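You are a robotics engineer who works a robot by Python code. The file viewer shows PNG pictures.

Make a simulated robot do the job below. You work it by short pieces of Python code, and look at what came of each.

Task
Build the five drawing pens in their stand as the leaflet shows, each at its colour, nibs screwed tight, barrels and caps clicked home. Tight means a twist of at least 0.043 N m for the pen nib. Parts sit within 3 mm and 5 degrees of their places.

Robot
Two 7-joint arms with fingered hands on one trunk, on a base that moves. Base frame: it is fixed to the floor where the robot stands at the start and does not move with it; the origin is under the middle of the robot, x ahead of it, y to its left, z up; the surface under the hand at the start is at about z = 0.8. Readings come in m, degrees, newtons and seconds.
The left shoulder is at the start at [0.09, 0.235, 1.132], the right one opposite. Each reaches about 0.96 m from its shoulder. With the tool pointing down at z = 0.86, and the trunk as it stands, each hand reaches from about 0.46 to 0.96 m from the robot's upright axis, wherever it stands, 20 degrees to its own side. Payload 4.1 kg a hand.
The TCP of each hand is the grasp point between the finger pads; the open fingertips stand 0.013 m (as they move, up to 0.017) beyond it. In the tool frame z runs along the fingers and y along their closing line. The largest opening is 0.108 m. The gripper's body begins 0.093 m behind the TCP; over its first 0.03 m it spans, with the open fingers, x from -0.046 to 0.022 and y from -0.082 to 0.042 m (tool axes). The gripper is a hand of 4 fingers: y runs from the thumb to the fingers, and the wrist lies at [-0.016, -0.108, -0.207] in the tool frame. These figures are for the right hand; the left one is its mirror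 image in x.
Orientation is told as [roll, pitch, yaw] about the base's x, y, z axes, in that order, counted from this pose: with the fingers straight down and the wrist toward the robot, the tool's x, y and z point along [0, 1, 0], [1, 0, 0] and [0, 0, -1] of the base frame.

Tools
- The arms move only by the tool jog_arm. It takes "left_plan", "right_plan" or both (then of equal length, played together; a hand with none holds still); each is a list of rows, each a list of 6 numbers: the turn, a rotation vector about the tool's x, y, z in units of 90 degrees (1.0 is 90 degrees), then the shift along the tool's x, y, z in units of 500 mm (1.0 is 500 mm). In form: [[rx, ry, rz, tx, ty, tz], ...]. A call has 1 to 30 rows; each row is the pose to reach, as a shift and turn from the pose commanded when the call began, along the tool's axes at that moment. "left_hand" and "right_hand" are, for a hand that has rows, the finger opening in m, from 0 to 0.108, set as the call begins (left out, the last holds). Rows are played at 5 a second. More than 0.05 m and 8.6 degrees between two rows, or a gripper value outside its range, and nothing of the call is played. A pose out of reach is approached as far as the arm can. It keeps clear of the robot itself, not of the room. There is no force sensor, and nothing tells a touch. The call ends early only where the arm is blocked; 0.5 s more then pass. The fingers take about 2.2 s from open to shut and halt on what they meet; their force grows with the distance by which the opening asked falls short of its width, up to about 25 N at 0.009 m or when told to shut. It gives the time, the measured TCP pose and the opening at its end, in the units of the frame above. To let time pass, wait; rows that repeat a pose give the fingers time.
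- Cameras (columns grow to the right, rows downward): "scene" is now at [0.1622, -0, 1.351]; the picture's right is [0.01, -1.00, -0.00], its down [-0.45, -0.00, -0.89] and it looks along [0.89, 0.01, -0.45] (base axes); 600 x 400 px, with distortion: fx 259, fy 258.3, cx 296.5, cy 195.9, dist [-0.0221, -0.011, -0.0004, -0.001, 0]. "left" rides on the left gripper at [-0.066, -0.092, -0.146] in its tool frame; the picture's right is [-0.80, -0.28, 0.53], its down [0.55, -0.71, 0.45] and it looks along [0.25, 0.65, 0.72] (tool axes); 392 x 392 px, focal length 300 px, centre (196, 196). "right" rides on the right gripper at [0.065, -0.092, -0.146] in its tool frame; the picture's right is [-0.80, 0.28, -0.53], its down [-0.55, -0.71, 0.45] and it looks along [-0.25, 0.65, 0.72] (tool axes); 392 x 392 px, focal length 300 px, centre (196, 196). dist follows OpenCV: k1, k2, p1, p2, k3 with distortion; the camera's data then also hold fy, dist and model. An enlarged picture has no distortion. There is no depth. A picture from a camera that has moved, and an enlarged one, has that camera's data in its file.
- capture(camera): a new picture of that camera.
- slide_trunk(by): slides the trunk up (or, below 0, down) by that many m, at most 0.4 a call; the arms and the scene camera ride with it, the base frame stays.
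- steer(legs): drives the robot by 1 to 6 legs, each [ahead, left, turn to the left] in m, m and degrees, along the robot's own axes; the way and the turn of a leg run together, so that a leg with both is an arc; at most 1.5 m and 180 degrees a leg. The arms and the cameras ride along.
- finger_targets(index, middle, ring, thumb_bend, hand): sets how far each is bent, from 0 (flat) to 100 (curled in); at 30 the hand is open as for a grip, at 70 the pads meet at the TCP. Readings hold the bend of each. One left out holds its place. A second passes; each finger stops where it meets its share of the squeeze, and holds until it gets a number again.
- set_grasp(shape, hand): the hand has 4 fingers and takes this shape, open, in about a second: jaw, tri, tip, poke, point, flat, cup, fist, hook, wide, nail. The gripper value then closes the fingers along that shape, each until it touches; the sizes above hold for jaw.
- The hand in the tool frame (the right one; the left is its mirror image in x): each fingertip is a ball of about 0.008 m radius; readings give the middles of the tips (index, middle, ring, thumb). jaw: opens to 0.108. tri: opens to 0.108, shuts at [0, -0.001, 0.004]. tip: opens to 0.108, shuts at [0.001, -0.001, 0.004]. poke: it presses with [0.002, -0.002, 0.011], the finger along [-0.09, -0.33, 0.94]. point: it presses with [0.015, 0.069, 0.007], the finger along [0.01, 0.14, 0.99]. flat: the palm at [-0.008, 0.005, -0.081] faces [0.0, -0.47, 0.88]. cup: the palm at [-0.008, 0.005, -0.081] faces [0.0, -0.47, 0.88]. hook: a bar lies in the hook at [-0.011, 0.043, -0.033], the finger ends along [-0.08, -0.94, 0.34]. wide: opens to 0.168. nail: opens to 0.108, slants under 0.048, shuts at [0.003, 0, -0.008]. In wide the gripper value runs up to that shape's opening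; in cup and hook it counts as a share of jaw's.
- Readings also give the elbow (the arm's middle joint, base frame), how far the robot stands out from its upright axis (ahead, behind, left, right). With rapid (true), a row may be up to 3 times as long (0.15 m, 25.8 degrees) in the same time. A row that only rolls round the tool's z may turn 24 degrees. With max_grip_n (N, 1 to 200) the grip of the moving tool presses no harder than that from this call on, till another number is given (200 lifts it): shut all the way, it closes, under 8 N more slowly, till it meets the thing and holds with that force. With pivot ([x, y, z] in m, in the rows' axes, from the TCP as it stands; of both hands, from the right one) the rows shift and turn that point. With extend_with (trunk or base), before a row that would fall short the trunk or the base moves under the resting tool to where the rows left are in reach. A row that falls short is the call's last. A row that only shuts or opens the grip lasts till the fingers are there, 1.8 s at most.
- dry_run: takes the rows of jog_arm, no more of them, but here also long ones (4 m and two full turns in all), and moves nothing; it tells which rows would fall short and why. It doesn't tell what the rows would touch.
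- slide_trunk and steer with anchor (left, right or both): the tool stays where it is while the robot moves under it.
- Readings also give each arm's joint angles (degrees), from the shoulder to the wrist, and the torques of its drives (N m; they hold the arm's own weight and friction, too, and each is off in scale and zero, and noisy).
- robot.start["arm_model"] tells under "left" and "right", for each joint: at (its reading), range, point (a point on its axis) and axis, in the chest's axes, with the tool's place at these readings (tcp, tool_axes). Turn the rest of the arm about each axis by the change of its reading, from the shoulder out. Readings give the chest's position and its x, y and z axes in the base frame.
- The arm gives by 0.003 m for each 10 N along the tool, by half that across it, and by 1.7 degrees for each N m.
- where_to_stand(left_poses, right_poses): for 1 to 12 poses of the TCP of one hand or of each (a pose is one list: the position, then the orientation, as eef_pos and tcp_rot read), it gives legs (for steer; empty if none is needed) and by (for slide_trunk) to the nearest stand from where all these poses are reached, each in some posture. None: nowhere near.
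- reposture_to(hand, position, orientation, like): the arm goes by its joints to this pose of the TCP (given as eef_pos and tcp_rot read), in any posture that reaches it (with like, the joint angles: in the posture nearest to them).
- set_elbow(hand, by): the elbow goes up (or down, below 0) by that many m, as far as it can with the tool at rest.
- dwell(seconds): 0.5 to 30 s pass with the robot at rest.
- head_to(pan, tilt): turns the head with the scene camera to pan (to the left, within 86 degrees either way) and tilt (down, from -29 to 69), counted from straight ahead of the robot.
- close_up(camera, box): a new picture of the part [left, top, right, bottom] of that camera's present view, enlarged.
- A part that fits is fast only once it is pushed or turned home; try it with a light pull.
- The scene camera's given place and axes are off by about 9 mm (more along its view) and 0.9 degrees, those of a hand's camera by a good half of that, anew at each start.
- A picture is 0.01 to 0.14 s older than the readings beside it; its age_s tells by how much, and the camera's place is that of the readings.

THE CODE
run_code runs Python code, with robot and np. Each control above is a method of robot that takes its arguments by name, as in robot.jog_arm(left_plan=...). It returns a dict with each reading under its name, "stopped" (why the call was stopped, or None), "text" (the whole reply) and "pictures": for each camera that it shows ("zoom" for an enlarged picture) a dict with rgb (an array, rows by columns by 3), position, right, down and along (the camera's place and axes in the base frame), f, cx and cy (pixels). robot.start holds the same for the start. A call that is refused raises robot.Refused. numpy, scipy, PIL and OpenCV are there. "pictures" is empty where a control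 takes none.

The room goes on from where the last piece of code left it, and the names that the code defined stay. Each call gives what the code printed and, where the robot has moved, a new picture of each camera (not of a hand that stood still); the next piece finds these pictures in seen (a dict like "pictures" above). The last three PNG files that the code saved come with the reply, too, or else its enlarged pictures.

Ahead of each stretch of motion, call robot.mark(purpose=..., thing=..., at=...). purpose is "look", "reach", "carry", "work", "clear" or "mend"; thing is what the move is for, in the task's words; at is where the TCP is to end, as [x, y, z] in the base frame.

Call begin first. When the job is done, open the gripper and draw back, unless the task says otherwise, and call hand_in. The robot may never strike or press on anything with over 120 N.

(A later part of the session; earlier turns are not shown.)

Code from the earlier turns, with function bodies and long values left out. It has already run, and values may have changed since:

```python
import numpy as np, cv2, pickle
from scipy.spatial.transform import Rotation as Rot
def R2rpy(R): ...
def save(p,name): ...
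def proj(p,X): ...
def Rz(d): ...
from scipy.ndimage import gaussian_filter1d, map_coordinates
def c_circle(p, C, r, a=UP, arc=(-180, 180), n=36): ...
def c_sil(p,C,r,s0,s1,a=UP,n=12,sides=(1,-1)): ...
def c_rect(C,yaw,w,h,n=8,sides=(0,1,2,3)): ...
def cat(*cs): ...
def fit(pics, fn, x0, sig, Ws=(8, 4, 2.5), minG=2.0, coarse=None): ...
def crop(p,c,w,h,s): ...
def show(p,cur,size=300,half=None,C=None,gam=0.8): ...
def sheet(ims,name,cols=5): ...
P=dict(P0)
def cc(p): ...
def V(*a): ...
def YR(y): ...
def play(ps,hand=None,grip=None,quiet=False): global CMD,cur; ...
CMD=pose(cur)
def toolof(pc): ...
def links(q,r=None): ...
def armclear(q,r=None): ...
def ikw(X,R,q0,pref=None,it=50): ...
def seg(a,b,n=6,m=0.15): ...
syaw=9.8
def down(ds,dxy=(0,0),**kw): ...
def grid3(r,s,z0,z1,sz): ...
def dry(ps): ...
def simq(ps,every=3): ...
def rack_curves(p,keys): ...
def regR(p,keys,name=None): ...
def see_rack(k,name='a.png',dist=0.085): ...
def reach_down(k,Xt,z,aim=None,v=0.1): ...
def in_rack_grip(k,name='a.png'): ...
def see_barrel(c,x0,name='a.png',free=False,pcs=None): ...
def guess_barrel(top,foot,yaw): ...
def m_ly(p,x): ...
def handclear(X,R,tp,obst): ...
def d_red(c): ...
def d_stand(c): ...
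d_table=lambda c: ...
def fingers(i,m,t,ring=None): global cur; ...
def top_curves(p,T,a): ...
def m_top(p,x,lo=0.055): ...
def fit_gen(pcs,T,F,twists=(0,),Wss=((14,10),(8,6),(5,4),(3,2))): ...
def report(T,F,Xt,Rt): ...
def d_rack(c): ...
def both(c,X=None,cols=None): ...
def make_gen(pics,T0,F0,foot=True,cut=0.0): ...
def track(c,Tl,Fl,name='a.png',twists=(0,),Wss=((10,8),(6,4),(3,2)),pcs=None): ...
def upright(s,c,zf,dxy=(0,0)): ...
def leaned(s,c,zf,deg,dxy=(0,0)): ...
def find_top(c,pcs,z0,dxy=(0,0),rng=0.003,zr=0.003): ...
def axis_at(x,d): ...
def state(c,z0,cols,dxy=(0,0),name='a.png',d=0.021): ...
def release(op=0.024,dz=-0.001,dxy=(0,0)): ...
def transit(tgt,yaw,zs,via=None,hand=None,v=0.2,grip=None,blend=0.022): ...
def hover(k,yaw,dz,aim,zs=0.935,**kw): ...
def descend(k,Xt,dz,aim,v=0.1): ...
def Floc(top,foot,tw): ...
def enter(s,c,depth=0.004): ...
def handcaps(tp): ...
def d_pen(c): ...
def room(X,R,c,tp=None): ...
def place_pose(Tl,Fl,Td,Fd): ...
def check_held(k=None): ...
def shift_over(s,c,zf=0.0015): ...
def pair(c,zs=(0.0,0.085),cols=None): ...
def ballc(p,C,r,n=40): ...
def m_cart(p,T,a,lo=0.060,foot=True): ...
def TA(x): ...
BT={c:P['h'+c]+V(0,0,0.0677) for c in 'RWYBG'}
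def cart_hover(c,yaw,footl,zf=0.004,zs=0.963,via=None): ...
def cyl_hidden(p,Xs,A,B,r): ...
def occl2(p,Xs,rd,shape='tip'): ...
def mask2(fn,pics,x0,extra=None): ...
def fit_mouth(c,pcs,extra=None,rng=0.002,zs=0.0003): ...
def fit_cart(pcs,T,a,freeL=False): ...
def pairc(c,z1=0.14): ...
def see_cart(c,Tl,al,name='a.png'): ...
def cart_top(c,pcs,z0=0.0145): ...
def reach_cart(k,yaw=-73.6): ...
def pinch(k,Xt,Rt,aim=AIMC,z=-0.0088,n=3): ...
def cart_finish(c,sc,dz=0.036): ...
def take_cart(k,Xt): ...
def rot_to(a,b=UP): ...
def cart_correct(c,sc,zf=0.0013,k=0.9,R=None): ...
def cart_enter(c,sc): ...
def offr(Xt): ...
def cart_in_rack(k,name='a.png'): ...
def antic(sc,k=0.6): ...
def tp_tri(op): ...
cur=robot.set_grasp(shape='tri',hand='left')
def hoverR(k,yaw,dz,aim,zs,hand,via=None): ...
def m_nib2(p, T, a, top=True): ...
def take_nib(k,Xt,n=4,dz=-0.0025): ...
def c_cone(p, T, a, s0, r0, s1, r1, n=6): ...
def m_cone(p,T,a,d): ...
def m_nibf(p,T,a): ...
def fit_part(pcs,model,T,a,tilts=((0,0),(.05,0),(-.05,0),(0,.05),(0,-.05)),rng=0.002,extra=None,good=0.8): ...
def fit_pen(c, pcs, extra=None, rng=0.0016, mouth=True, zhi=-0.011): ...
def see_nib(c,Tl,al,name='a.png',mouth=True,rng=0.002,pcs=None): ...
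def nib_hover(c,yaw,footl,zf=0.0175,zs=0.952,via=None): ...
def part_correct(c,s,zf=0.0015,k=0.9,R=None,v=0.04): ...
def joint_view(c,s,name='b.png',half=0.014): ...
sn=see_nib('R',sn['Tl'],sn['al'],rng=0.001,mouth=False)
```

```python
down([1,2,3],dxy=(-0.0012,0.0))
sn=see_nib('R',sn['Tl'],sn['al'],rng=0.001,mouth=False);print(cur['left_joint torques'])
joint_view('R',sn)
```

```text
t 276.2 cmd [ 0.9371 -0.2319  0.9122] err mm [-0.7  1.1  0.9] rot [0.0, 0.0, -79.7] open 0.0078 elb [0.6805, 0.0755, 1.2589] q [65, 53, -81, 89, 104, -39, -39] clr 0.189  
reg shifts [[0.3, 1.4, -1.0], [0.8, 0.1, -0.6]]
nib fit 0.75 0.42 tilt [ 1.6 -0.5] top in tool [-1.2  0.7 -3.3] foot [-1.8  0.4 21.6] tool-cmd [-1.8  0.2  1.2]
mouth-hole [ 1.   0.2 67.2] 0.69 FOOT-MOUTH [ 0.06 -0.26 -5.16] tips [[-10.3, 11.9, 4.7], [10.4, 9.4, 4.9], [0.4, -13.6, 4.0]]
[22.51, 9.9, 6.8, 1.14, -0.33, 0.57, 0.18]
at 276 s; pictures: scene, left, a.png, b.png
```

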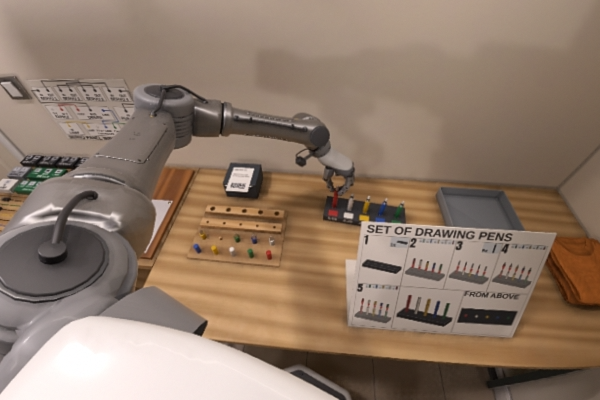

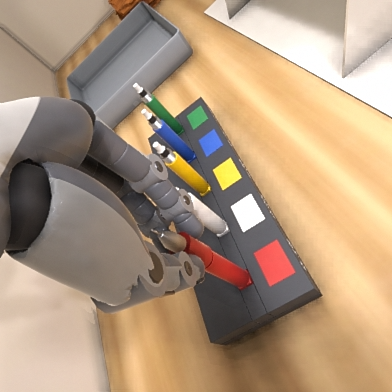

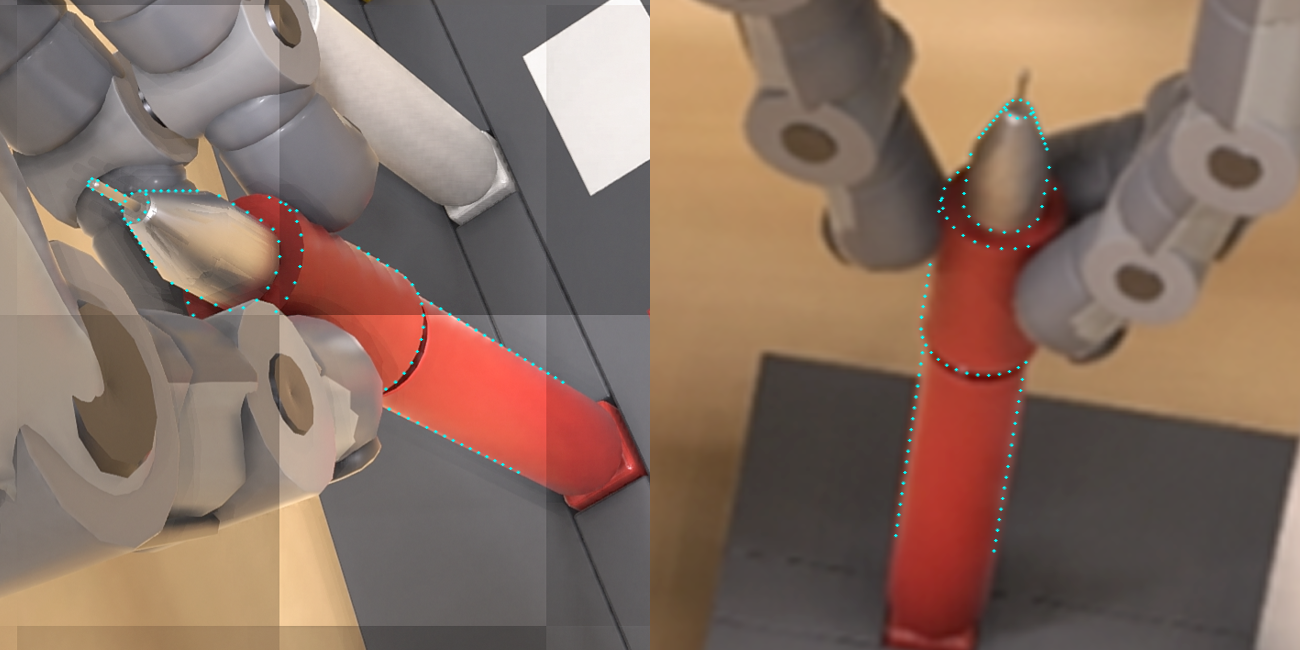

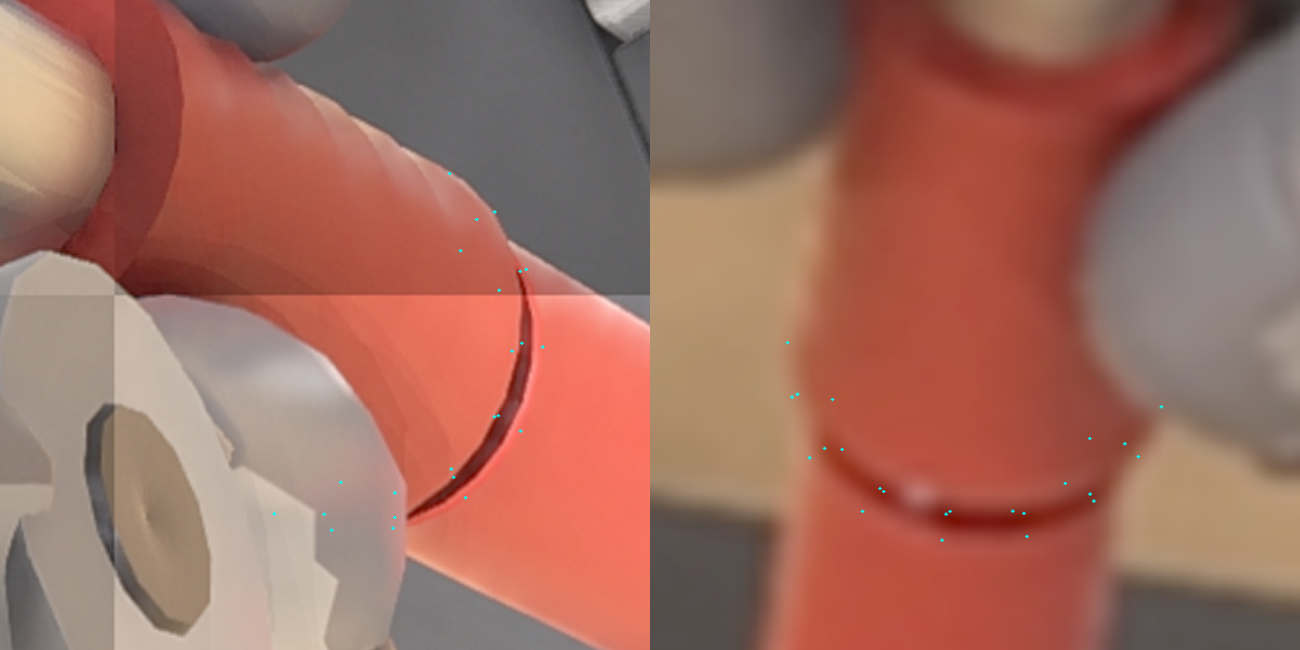

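```python
WA=V(1.059,-0.013,0);WN=V(0.413,0.126,0);WN/=np.linalg.norm(WN)
def wallclear(q): return min(min((WA-a)@WN,(WA-b)@WN)-r_ for a,b,r_ in links(q))
q0=np.array(cur['left_joint angles'])
for c in 'RWYBG':
    X=P['h'+c]+V(0.0017,0,0.083);qq,ok=ikw(X,YR(-80),q0,it=60);o=[]
    for y in range(-80,-181,-5):
        qq,ok=ikw(X,YR(y),qq,it=25)
        if not ok: break
        if y%10==0: o.append((y,round(wallclear(qq)*1000),int(qq[3])))
    print(c,o)
# where is the wall really? triangulate the table's back edge from both cameras
pl=cc(dict(robot.capture(camera='left')['pictures']['left'],cam='left'));ps_=cc(dict(robot.capture(camera='scene')['pictures']['scene'],cam='scene'))
ln=seg(V(1.059,-0.013,0.804),V(1.295,-0.78,0.804),30,0)
ims=[]
for p in (pl,ps_):
    im=cv2.resize(p['rgb'],None,fx=2,fy=2,interpolation=cv2.INTER_CUBIC)
    for u in proj(p,ln[0]): cv2.circle(im,(int(u[0]*2),int(u[1]*2)),2,(0,255,255),-1)
    ims.append(im[:784])
save(np.hstack(ims),'a.png')
```

```text
R [(-80, 99, 88), (-90, 81, 82), (-100, 65, 76), (-110, 50, 71), (-120, 38, 64), (-130, 29, 58), (-140, 22, 52), (-150, 19, 46), (-160, 20, 40), (-170, 23, 36), (-180, 30, 34)]
W [(-80, 106, 85), (-90, 88, 79), (-100, 71, 73), (-110, 57, 66), (-120, 45, 59), (-130, 35, 52), (-140, 29, 43), (-150, 26, 32)]
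Y [(-80, 112, 80), (-90, 94, 74), (-100, 78, 68), (-110, 63, 60), (-120, 51, 51), (-130, 42, 40)]
B [(-80, 119, 74), (-90, 101, 68), (-100, 84, 60), (-110, 70, 50), (-120, 58, 37)]
G [(-80, 125, 66), (-90, 107, 58), (-100, 91, 48), (-110, 76, 31)]
at 276 s; pictures: a.png
```

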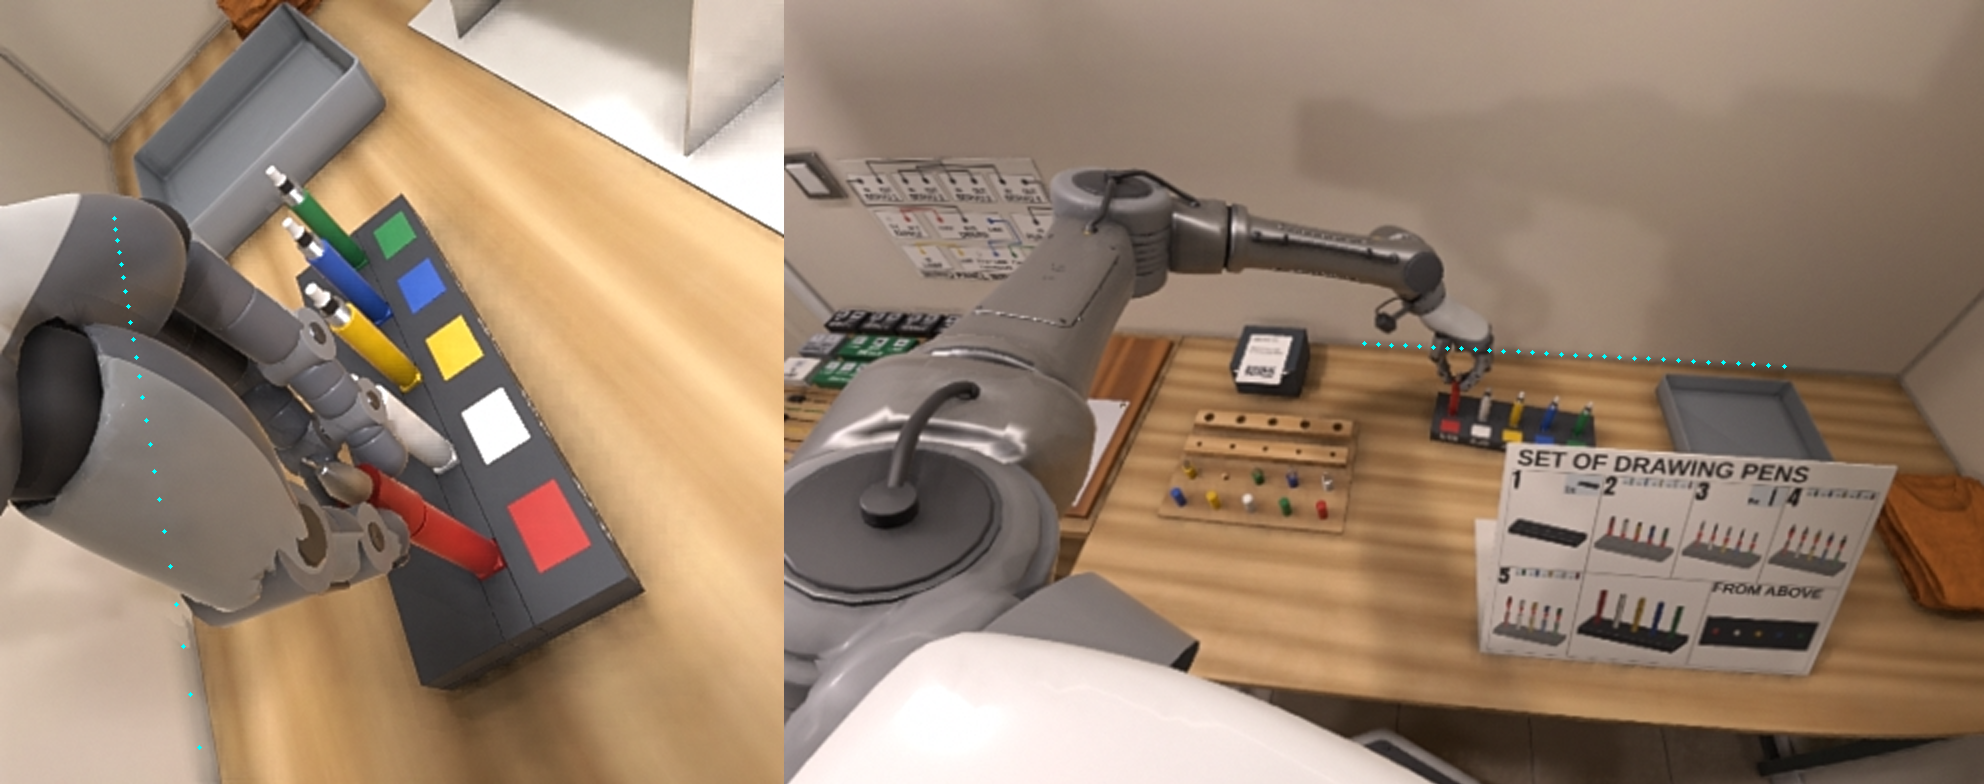

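```python
OFF=V(-0.0019,0.0,0.001)
RANGE=dict(R=(12,-125),W=(-8,-125),Y=(-22,-120),B=(-30,-110),G=(-33,-102))
def cyaw(): return float(R2rpy(CMD[1])[2])
def about(c,yaw,pl,z,dxy=(0,0)):
    R=YR(yaw);X=P['h'+c]+V(dxy[0],dxy[1],0)-R@V(pl[0],pl[1],0)-OFF;X[2]=z;return X,R
def stroke_path(c,y1,pl,z1,step=8.3,lead=0,dxy=(0,0),ramp=(0.45,0.8)):
    y0=cyaw();z0=CMD[0][2];D=abs(y1-y0)
    n=max(2,int(np.ceil(D/step-2*sum(ramp)+2*len(ramp))));w=np.ones(n)
    for i,f in enumerate(ramp):
        if i<n//2: w[i]=w[-1-i]=f
    while D*w.max()/w.sum()>step: n+=1;w=np.insert(w,n//2,1.0)
    u=np.cumsum(w)/w.sum();X0,R0_=about(c,y0,pl,z0,dxy);d0=CMD[0]-X0;dR=Rot.from_matrix(R0_.T@CMD[1]).as_rotvec();ps=[CMD]*lead
    for i,f in enumerate(u):
        X,R=about(c,y0+(y1-y0)*f,pl,z0+(z1-z0)*f,dxy);g=max(0,1-(i+1)/min(4,n))
        ps.append((X+d0*g,R@Rot.from_rotvec(dR*g).as_matrix()))
    return ps
def check_path(ps):
    sq=simq(ps);assert all(a[0] for a in sq) and min(a[2] for a in sq)>0.012,sq
    d=dry(ps);assert d.startswith('every'),d
def arm_report():
    q=np.array(cur['left_joint angles']);print('  leaflet',round(min(armclear(q))*1000),'wall',round(wallclear(q)*1000),'tq',cur['left_joint torques'])
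def pen_state(c,pcs=None,z0=None,name='a.png',model=None,rng=0.0025,quiet=False):
    # nib and barrel as one leaning pen; x = lean (at the mouth), collar-top height
    pcs=pcs or pairc(c,0.125);H=P['h'+c];piv=H-V(0,0,0.010)
    def geo(x):
        M=H+V(x[0],x[1],0.0672);a=(M-piv)/np.linalg.norm(M-piv);return M,a,M+a*(x[2]-0.0672)
    def f0(p,x):
        M,a,T=geo(x);return cat((model or m_nibf)(p,T,a),c_sil(p,M,0.0069,-0.05,-0.014,a,n=18))
    x=V(*(BT[c]-H)[:2],z0 or NZ[c])
    for Ws,co in (((6,4),grid3(rng,0.0005,-0.002,0.002,0.0005)),((3,2,2),None)):
        fn=mask2(f0,pcs,x);x,inf=fit(pcs,fn,x,[.002,.002,.002],Ws=Ws,coarse=co)
    M,a,T=geo(x);BT[c]=M;NZ[c]=x[2];Xt,Rt=toolof(pcs[0])
    G=M+a*((Xt[2]-0.004-M[2])/a[2])
    print(c,'lean at mouth',np.round(x[:2]*1000,1),'TOP',round(x[2]*1000,2),'fit',inf['inl'],inf['med'],'| axis in tool',np.round((Rt.T@(G-Xt))[:2]*1000,1),'top z in tool',round((Rt.T@(T-Xt))[2]*1000,1),'tool-cmd',np.round((Xt-CMD[0])*1000,1),'tips',np.round(np.array(cur['left_fingertips'])[[0,1,3]]*1000,1).tolist())
    save(np.hstack([show(p,fn(p,x),600,half=0.042,C=M) for p in pcs]),name)
    return dict(x=x,pl=(Rt.T@(G-Xt))[:2],Xt=Xt,Rt=Rt,pcs=pcs,T=T,a=a,tz=(Rt.T@(T-Xt))[2])
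NZ={'R':0.087}
ps0=pen_state('R')
robot.mark(purpose='work',thing='red nib',at=[float(v) for v in CMD[0]-V(0,0,0.003)])
ps=stroke_path('R',-125,ps0['pl'],CMD[0][2]-0.0014);check_path(ps)
play(ps);arm_report()
ps1=pen_state('R',name='b.png')
```

```text
reg shifts [[0.2, 1.4, -1.0], [0.7, 0.1, -0.6]]
R lean at mouth [ 1.4 -0.2] TOP 86.96 fit 0.73 0.58 | axis in tool [-1.3  0.6] top z in tool -3.2 tool-cmd [-1.8  0.2  1.3] tips [[-10.3, 11.9, 4.7], [10.4, 9.4, 4.9], [0.4, -13.6, 4.0]]
t 278.0 cmd [ 0.9359 -0.2325  0.9108] err mm [-1.5 -0.8  0.3] rot [0.1, -0.5, -125.1] open 0.0063 elb [0.7159, -0.0068, 1.2332] q [67, 39, -71, 63, 119, -77, -93] clr 0.203  
  leaflet 205 wall 36 tq [25.06, 8.89, 5.08, 0.23, -0.03, -0.28, 0.32]
reg shifts [[0.7, 0.7, -0.8], [0.7, 0.2, -0.6]]
R lean at mouth [-0.2 -0.1] TOP 86.19 fit 0.68 0.75 | axis in tool [-1.1  0.5] top z in tool -3.9 tool-cmd [-2.3 -0.1  1.3] tips [[-8.5, 11.6, 3.9], [10.4, 9.4, 4.9], [0.4, -13.6, 4.0]]
at 278 s; pictures: scene, left, a.png, b.png
```

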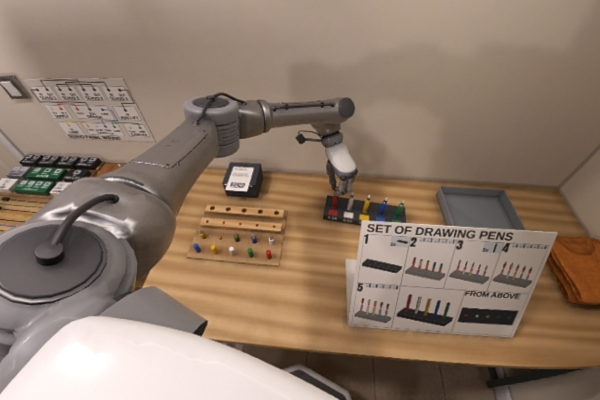

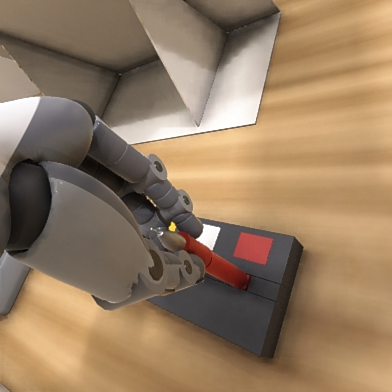

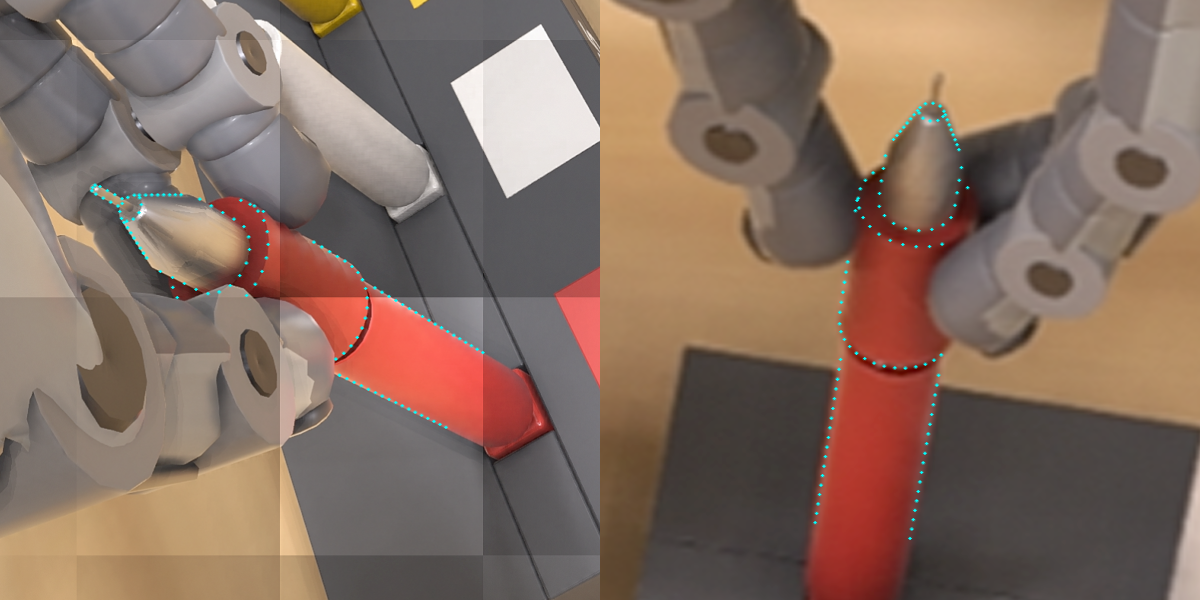

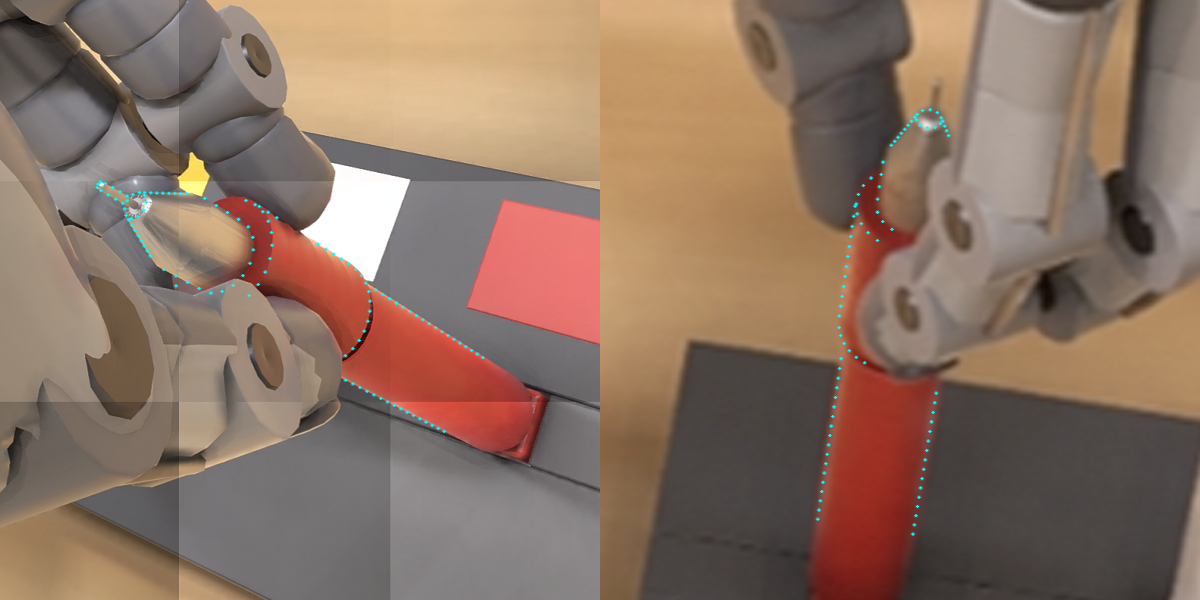

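```python
PL=V(-0.0008,0.0005)
def zgrip(c,tz=-0.003): return P['h'+c][2]+NZ[c]+tz-0.0012
def windback(c,y=None,op=0.022):
    ps=stroke_path(c,RANGE[c][0] if y is None else y,PL,zgrip(c),lead=1,step=8.5,ramp=(0.6,));check_path(ps)
    play(ps,hand=op,grip=12);arm_report()
def turn(c,n,dz,y=None,pl=None,step=8.3):
    ps=stroke_path(c,RANGE[c][1] if y is None else y,PL if pl is None else pl,CMD[0][2]-dz,lead=2,step=step);check_path(ps)
    play(ps,hand=0.0,grip=n);arm_report()
windback('R')
p_=pen_state('R')
```

```text
t 283.1 cmd [ 0.9338 -0.2316  0.9117] err mm [-2.9  1.6 -1. ] rot [0.0, -0.1, 12.1] open 0.021 elb [0.6522, 0.0587, 1.1546] q [50, 44, -72, 104, 23, -80, 93] clr 0.067  
  leaflet 43 wall 163 tq [21.42, 7.9, 7.37, 2.5, -1.3, -0.01, 0.28]
reg shifts [[-1.1, 0.3, -1.7], [0.8, 0.1, -0.7]]
R lean at mouth [-1.2 -1. ] TOP 88.94 fit 0.61 0.63 | axis in tool [-2.2 -1.3] top z in tool -6.1 tool-cmd [-1.8  0.6  0.9] tips [[-10.0, 18.7, 4.9], [10.8, 18.0, 4.0], [1.1, -20.4, 4.0]]
at 283 s; pictures: scene, left, a.png
```

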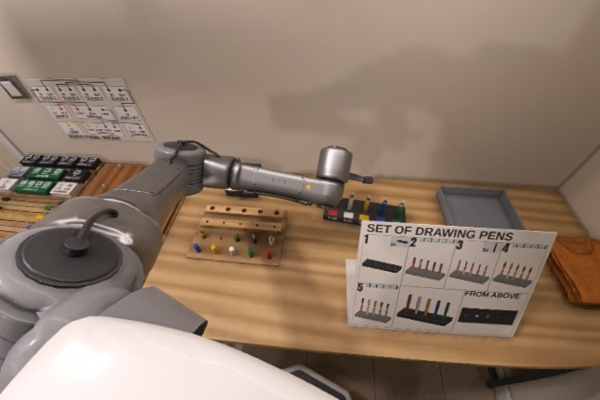

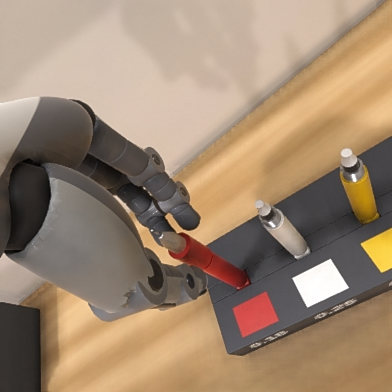

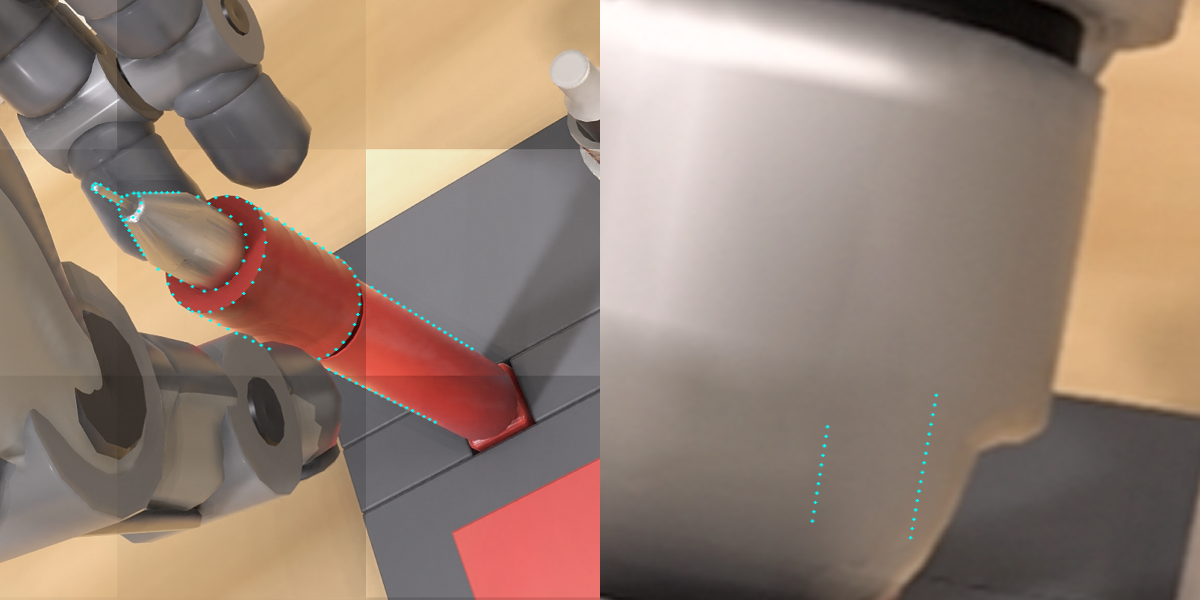

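```python
NZ['R']=0.0862;BT['R']=P['hR']+V(0,0,0.0672)
turn('R',6,0.0013)
NZ['R']=0.0853
p_=pen_state('R')
```

```text
t 288.2 cmd [ 0.9354 -0.2324  0.9104] err mm [-2.4  0.2  0.7] rot [-0.2, -0.3, -125.0] open 0.0031 elb [0.7112, -0.0051, 1.2384] q [68, 39, -73, 62, 120, -76, -93] clr 0.202  
  leaflet 206 wall 35 tq [26.45, 8.87, 6.26, 0.53, 0.14, 0.01, 0.37]
reg shifts [[0.6, 0.2, -0.8], [0.7, 0.2, -0.6]]
R lean at mouth [-0.5  0.1] TOP 86.18 fit 0.68 0.71 | axis in tool [-0.9  0.2] top z in tool -3.9 tool-cmd [-2.6 -0.3  1.6] tips [[-10.6, 10.7, 5.9], [9.5, 9.3, 4.1], [0.5, -13.7, 3.5]]
at 288 s; pictures: scene, left, a.png
```

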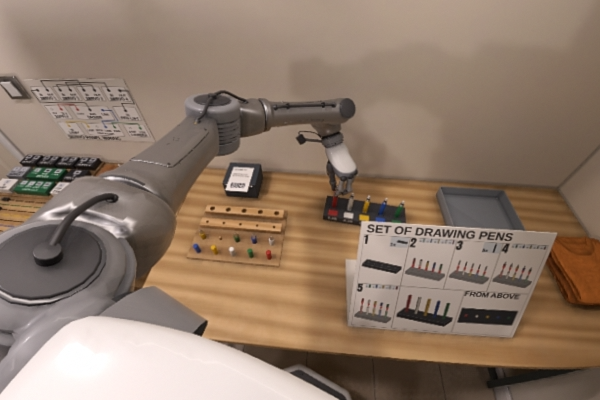

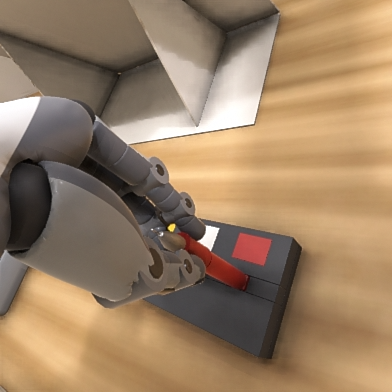

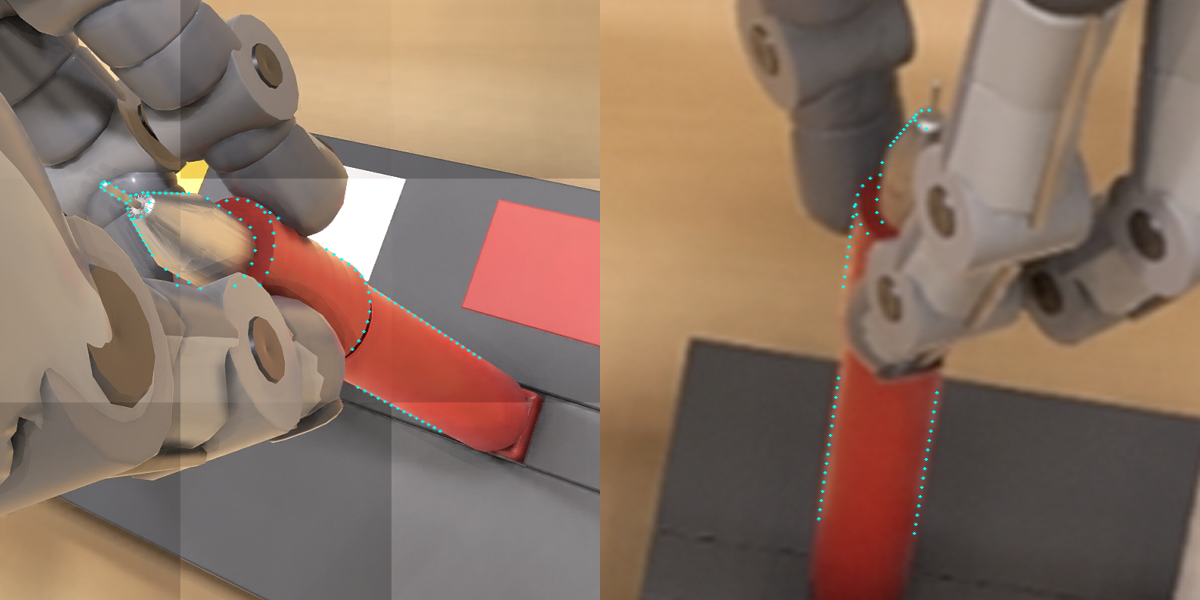

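```python
def gapview(s,size=450,half=0.009):
    p=s['pcs'][0];u=p['position']-s['T'];u[2]=0;u/=np.linalg.norm(u);C=s['T']-s['a']*0.025+u*0.005
    uv=proj(p,C);w=2*half*p['f']/np.linalg.norm(C-p['position']);return (255*(crop(p,uv,w,w,size/w)['rgb']/255.)**0.7).astype(np.uint8)
def coneview(s,size=450,half=0.014):
    p=s['pcs'][0];C=s['T']+s['a']*0.008
    uv=proj(p,C);w=2*half*p['f']/np.linalg.norm(C-p['position']);return crop(p,uv,w,w,size/w)['rgb']
def footview(s,c,size=450,half=0.011):
    p=s['pcs'][0];C=P['h'+c]
    uv=proj(p,C);w=2*half*p['f']/np.linalg.norm(C-p['position']);return (255*(crop(p,uv,w,w,size/w)['rgb']/255.)**0.7).astype(np.uint8)
def sceneview(s,size=450,half=0.02):
    p=s['pcs'][1];C=P['h'+s.get('c','R')]+V(0,0,0.097)
    uv=proj(p,C);w=2*half*p['f']/np.linalg.norm(C-p['position']);return crop(p,uv,w,w,size/w)['rgb']
ps2=p_
sheet([f(s) for s in (ps1,ps2) for f in (gapview,coneview,sceneview)],'a.png',3)
```

```text
at 288 s; pictures: a.png
```

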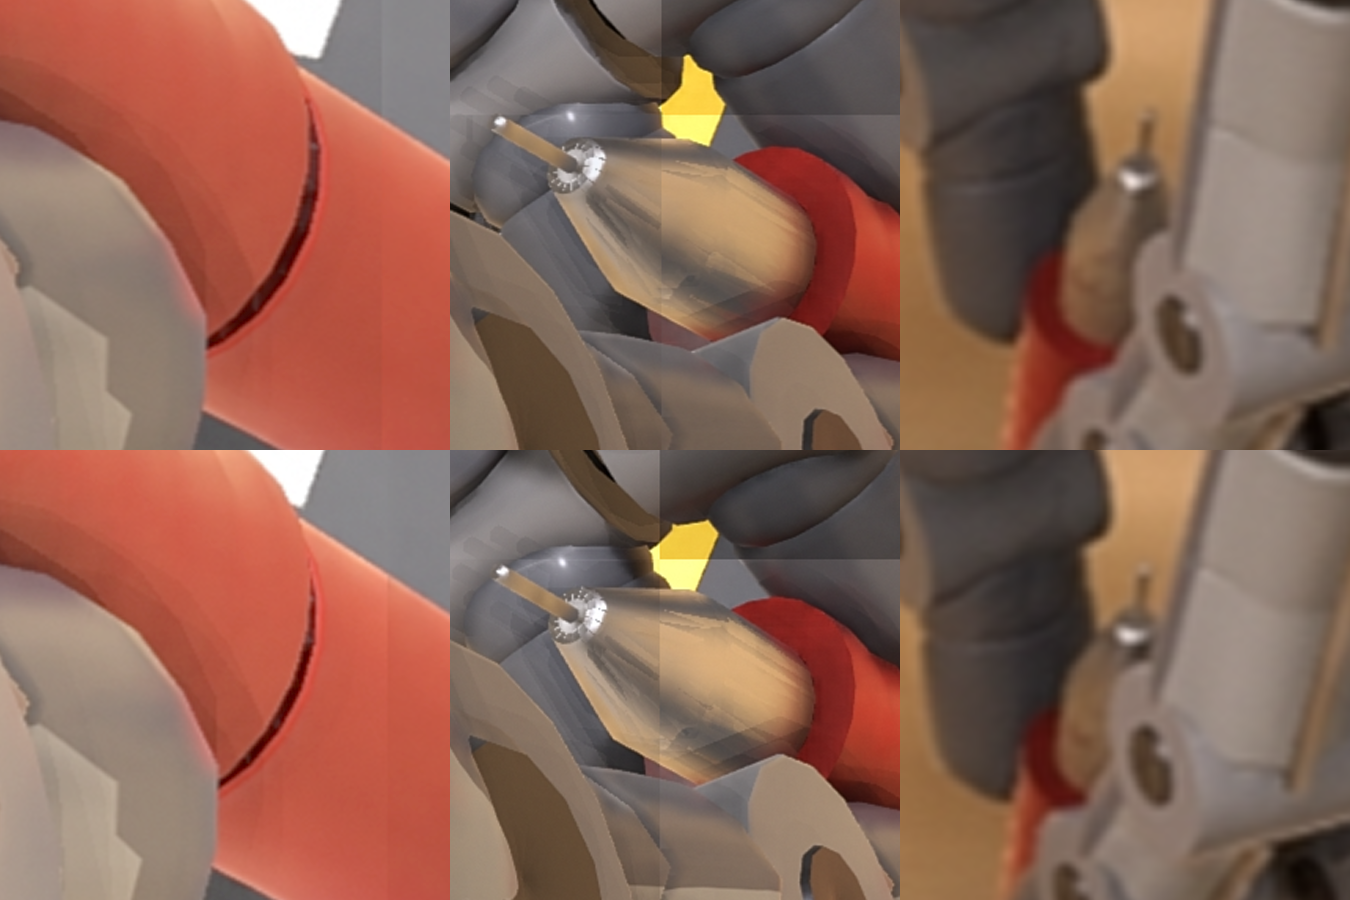

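```python
def hp(im,s=6,g=8):
    f=im.astype(np.float32).mean(2);f=cv2.GaussianBlur(f,(0,0),0.9);h=(f-cv2.GaussianBlur(f,(0,0),s))/(cv2.GaussianBlur(f,(0,0),s)+10)*120
    return np.repeat(np.clip(128+g*h,0,255).astype(np.uint8)[...,None],3,2)
def nibview(s,size=660,half=0.017,dz=-0.003):
    p=s['pcs'][0];C=s['T']+s['a']*dz
    uv=proj(p,C);w=2*half*p['f']/np.linalg.norm(C-p['position']);return crop(p,uv,w,w,size/w)['rgb']
a_=[nibview(s,500) for s in (ps0,ps1,ps2)]
save(np.vstack([np.hstack(a_),np.hstack([hp(i) for i in a_])]),'a.png')
i1=robot.close_up(camera='left',box=[150,205,216,271])['pictures']['zoom']['rgb'].astype(float);i2=robot.close_up(camera='left',box=[150,205,216,271])['pictures']['zoom']['rgb'].astype(float)
print(i1.shape,np.abs(i1-i2).mean())
```

```text
(392, 392, 3) 8.512685686519506
at 288 s; pictures: a.png
```

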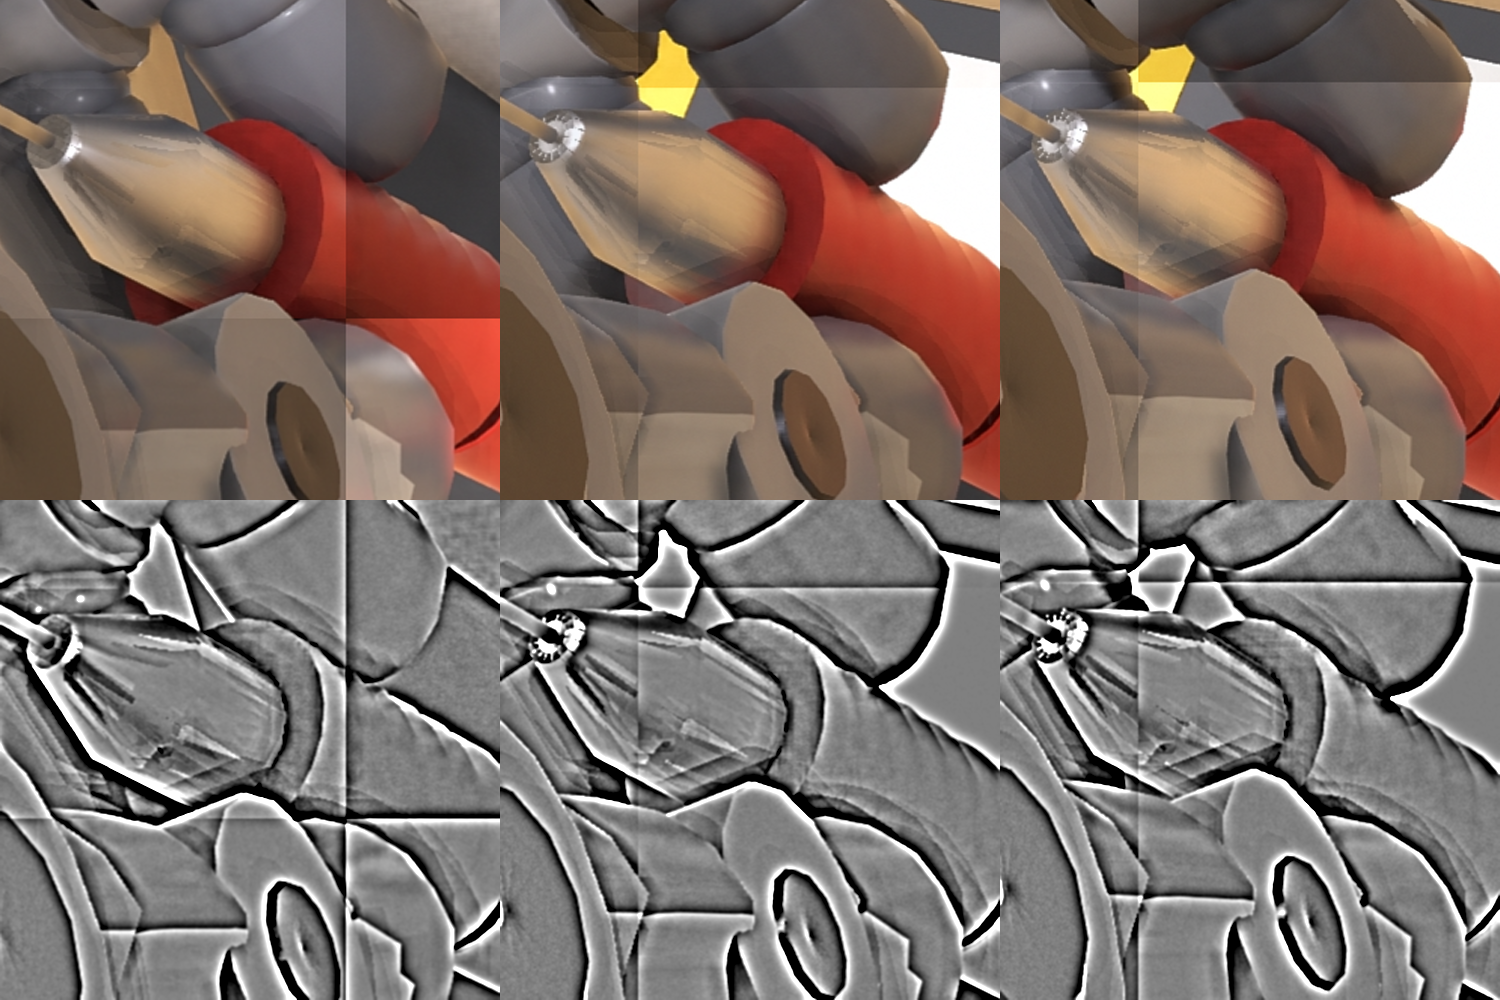

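```python
NZ['R']=0.086
windback('R')
turn('R',6,0.001)
ps3=pen_state('R')
def cmp_strokes(L,c,name='b.png'):
    sheet([gapview(s,300,0.007) for s in L]+[nibview(s,300,0.022) for s in L]+[footview(s,c,300) for s in L],name,len(L))
cmp_strokes([ps1,ps2,ps3],'R')
```

```text
t 293.2 cmd [ 0.9338 -0.2316  0.9115] err mm [-2.7  0.   0.6] rot [-0.3, 0.2, 12.0] open 0.0228 elb [0.6622, 0.0635, 1.1727] q [53, 46, -76, 105, 25, -78, 97] clr 0.068  
  leaflet 47 wall 162 tq [20.98, 7.61, 7.4, 2.47, -1.3, 0.04, 0.32]
t 298.7 cmd [ 0.9354 -0.2324  0.9105] err mm [-1.3  1.   1.6] rot [0.2, -0.5, -124.7] open 0.0081 elb [0.7167, -0.0079, 1.2435] q [69, 39, -76, 62, 122, -75, -94] clr 0.203  
  leaflet 205 wall 36 tq [26.79, 8.88, 6.13, 1.04, 0.05, -0.07, 0.3]
reg shifts [[0.7, 0.5, -0.5], [0.6, 0.1, -0.6]]
R lean at mouth [-1.3 -0.4] TOP 85.81 fit 0.75 0.61 | axis in tool [-1.2  1.3] top z in tool -3.7 tool-cmd [-2.6 -0.   1.3] tips [[-10.0, 12.4, 4.6], [9.1, 9.8, 4.0], [0.2, -12.3, 2.9]]
at 299 s; pictures: scene, left, a.png, b.png
```

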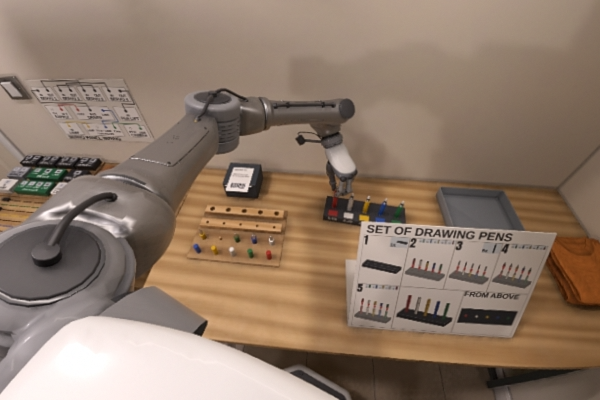

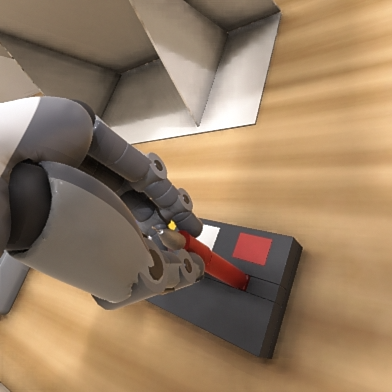

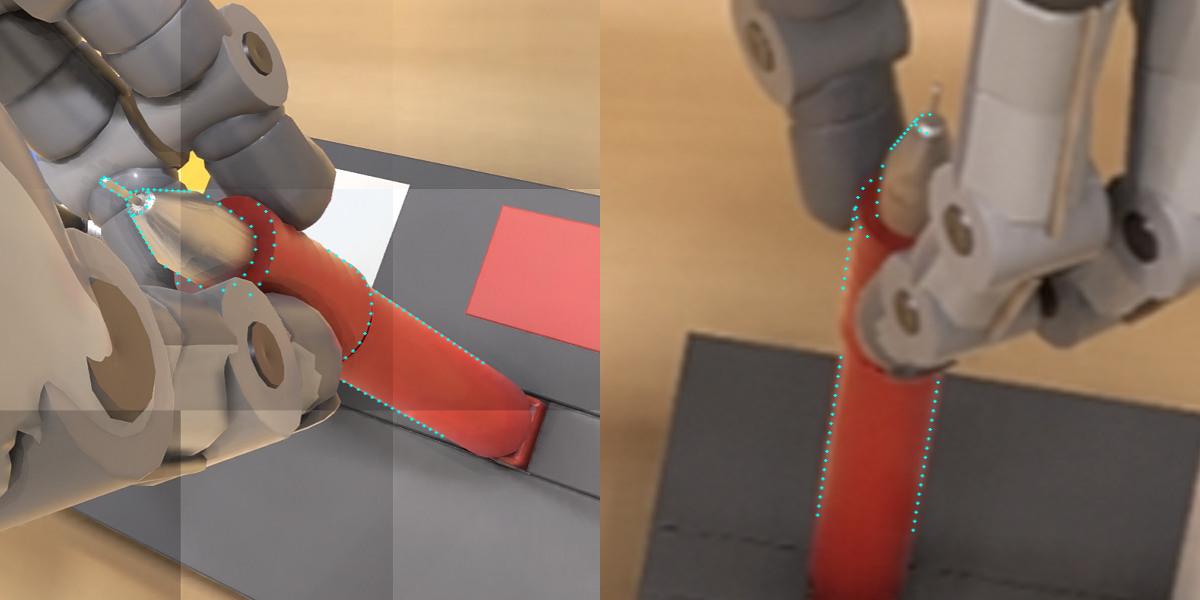

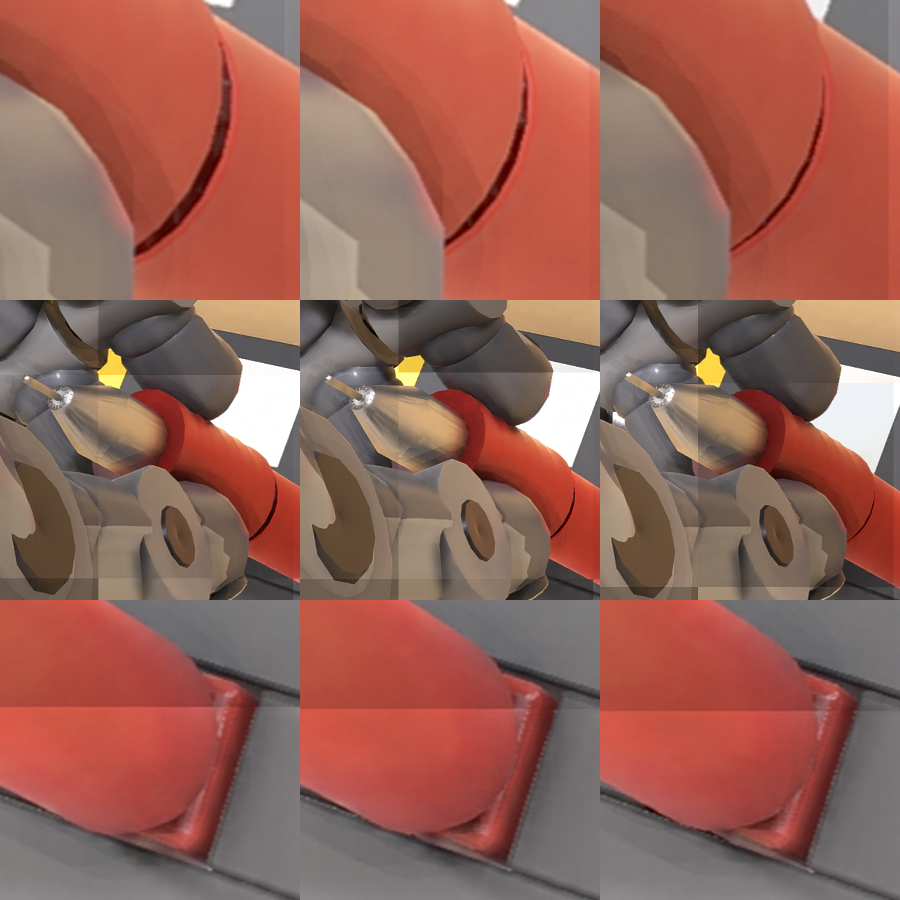

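```python
def gap_prof(s,ang=(-10,35)):
    # brightness along the pen's axis on the collar's radius, around the collar's lower edge
    p=s['pcs'][0];a=s['a'];F=s['T']-a*0.025;u=p['position']-F;u=u-a*(u@a);u/=np.linalg.norm(u);v=np.cross(a,u)
    zs=np.arange(-0.003,0.003,0.00002);out=[]
    for th in np.radians(np.linspace(ang[0],ang[1],16)):
        X=F+0.0079*(np.cos(th)*u+np.sin(th)*v)+zs[:,None]*a;uv=proj(p,X).astype(np.float32)
        out.append(cv2.remap(p['rgb'],uv[None,:,0],uv[None,:,1],cv2.INTER_CUBIC)[0].astype(float).sum(1))
    return zs,np.array(out)
def gap_width(s,ang=(-10,35)):
    zs,A=gap_prof(s,ang);w=[]
    for r_ in A:
        i=np.argmin(gaussian_filter1d(r_,2)[60:-60])+60;hi1=np.median(r_[i+30:i+55]);hi0=np.median(r_[i-58:i-35]);lo=r_[i-2:i+3].mean()
        t1=(hi1+lo)/2;t0=(hi0+lo)/2;j=i
        while j<len(r_)-1 and r_[j]<t1: j+=1
        k=i
        while k>0 and r_[k]<t0: k-=1
        w.append(((j-k)*0.02,lo/hi1))
    w=np.array(w);p=s['pcs'][0];d=p['position']-(s['T']-s['a']*0.025);el=np.degrees(np.arcsin(d@s['a']/np.linalg.norm(d)))
    return round(float(np.median(w[:,0])),3),round(float(np.median(w[:,1])),2),round(float(el),1)
for s_ in (ps0,ps1,ps2,ps3): print(gap_width(s_))
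def foot_twist(s,c):
    p=s['pcs'][0];H=P['h'+c];d=Rz(syaw).T@(p['position']-H)
    def f0(p,x):
        R=Rz(syaw+x[2]);C=H+V(x[0],x[1],0);out=[]
        for i,nn_ in enumerate(((1,0),(0,1),(-1,0),(0,-1))):
            if (nn_[0]*d[0]+nn_[1]*d[1])/np.hypot(d[0],d[1])>0.45: out.append(c_rect(C+V(0,0,0.0025),syaw+x[2],0.0112,0.0112,n=10,sides=(i,)))
        return cat(*out)
    return f0
big=[footview(s_,'R',450,0.010) for s_ in (ps1,ps2,ps3)]
save(np.hstack(big),'a.png')
```

```text
(1.11, 0.31, 52.8)
(1.04, 0.27, 52.6)
(0.71, 0.2, 53.3)
(0.44, 0.3, 52.4)
at 299 s; pictures: a.png
```

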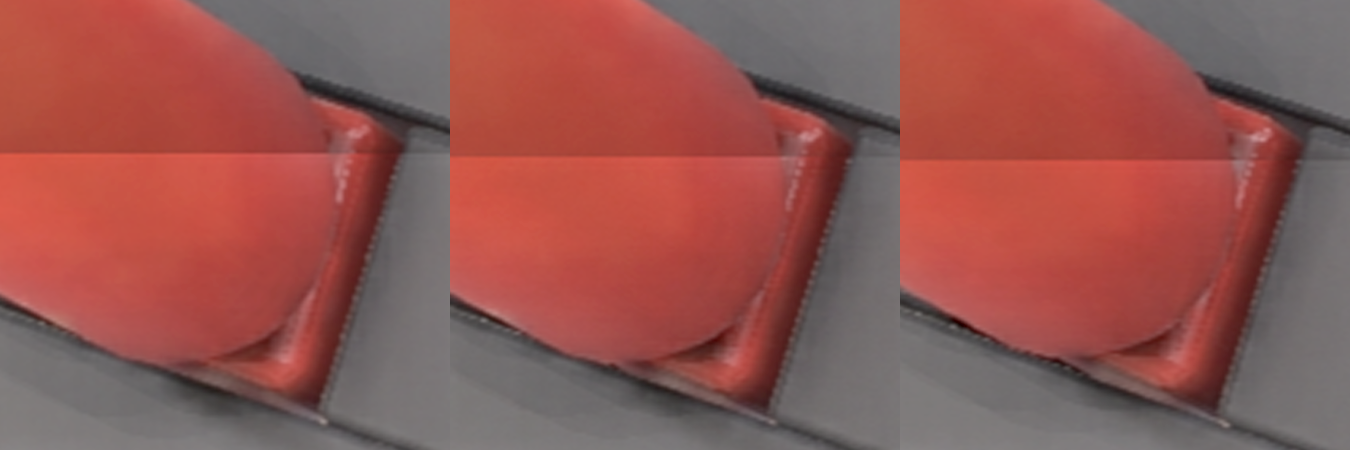

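```python
NZ['R']=0.0857
windback('R')
turn('R',6,0.001)
ps4=pen_state('R');print(gap_width(ps4))
cmp_strokes([ps1,ps2,ps3,ps4],'R')
```

```text
t 303.6 cmd [ 0.9338 -0.2316  0.9112] err mm [-1.9  1.   0.1] rot [0.1, 0.2, 12.3] open 0.0233 elb [0.6666, 0.0614, 1.1834] q [55, 46, -79, 105, 26, -77, 99] clr 0.068  
  leaflet 49 wall 162 tq [22.01, 7.99, 7.19, 2.69, -1.25, -0.08, 0.3]
t 308.8 cmd [ 0.9354 -0.2324  0.9102] err mm [-3.   0.5  1.7] rot [-0.3, -0.4, -124.9] open 0.0075 elb [0.718, -0.0102, 1.2465] q [70, 40, -77, 63, 124, -74, -94] clr 0.201  
  leaflet 205 wall 36 tq [26.91, 9.36, 5.61, 0.15, 0.18, -0.13, 0.25]
reg shifts [[0.5, -0.4, -1.2], [0.7, 0.1, -0.6]]
R lean at mouth [-1.6  1.9] TOP 86.43 fit 0.71 0.58 | axis in tool [-3.  -0.6] top z in tool -3.4 tool-cmd [-2.5 -0.1  2.5] tips [[-8.9, 11.6, 4.5], [8.8, 6.2, 3.5], [0.4, -15.5, 2.8]]
(0.32, 0.96, 55.5)
at 309 s; pictures: scene, a.png, b.png
```

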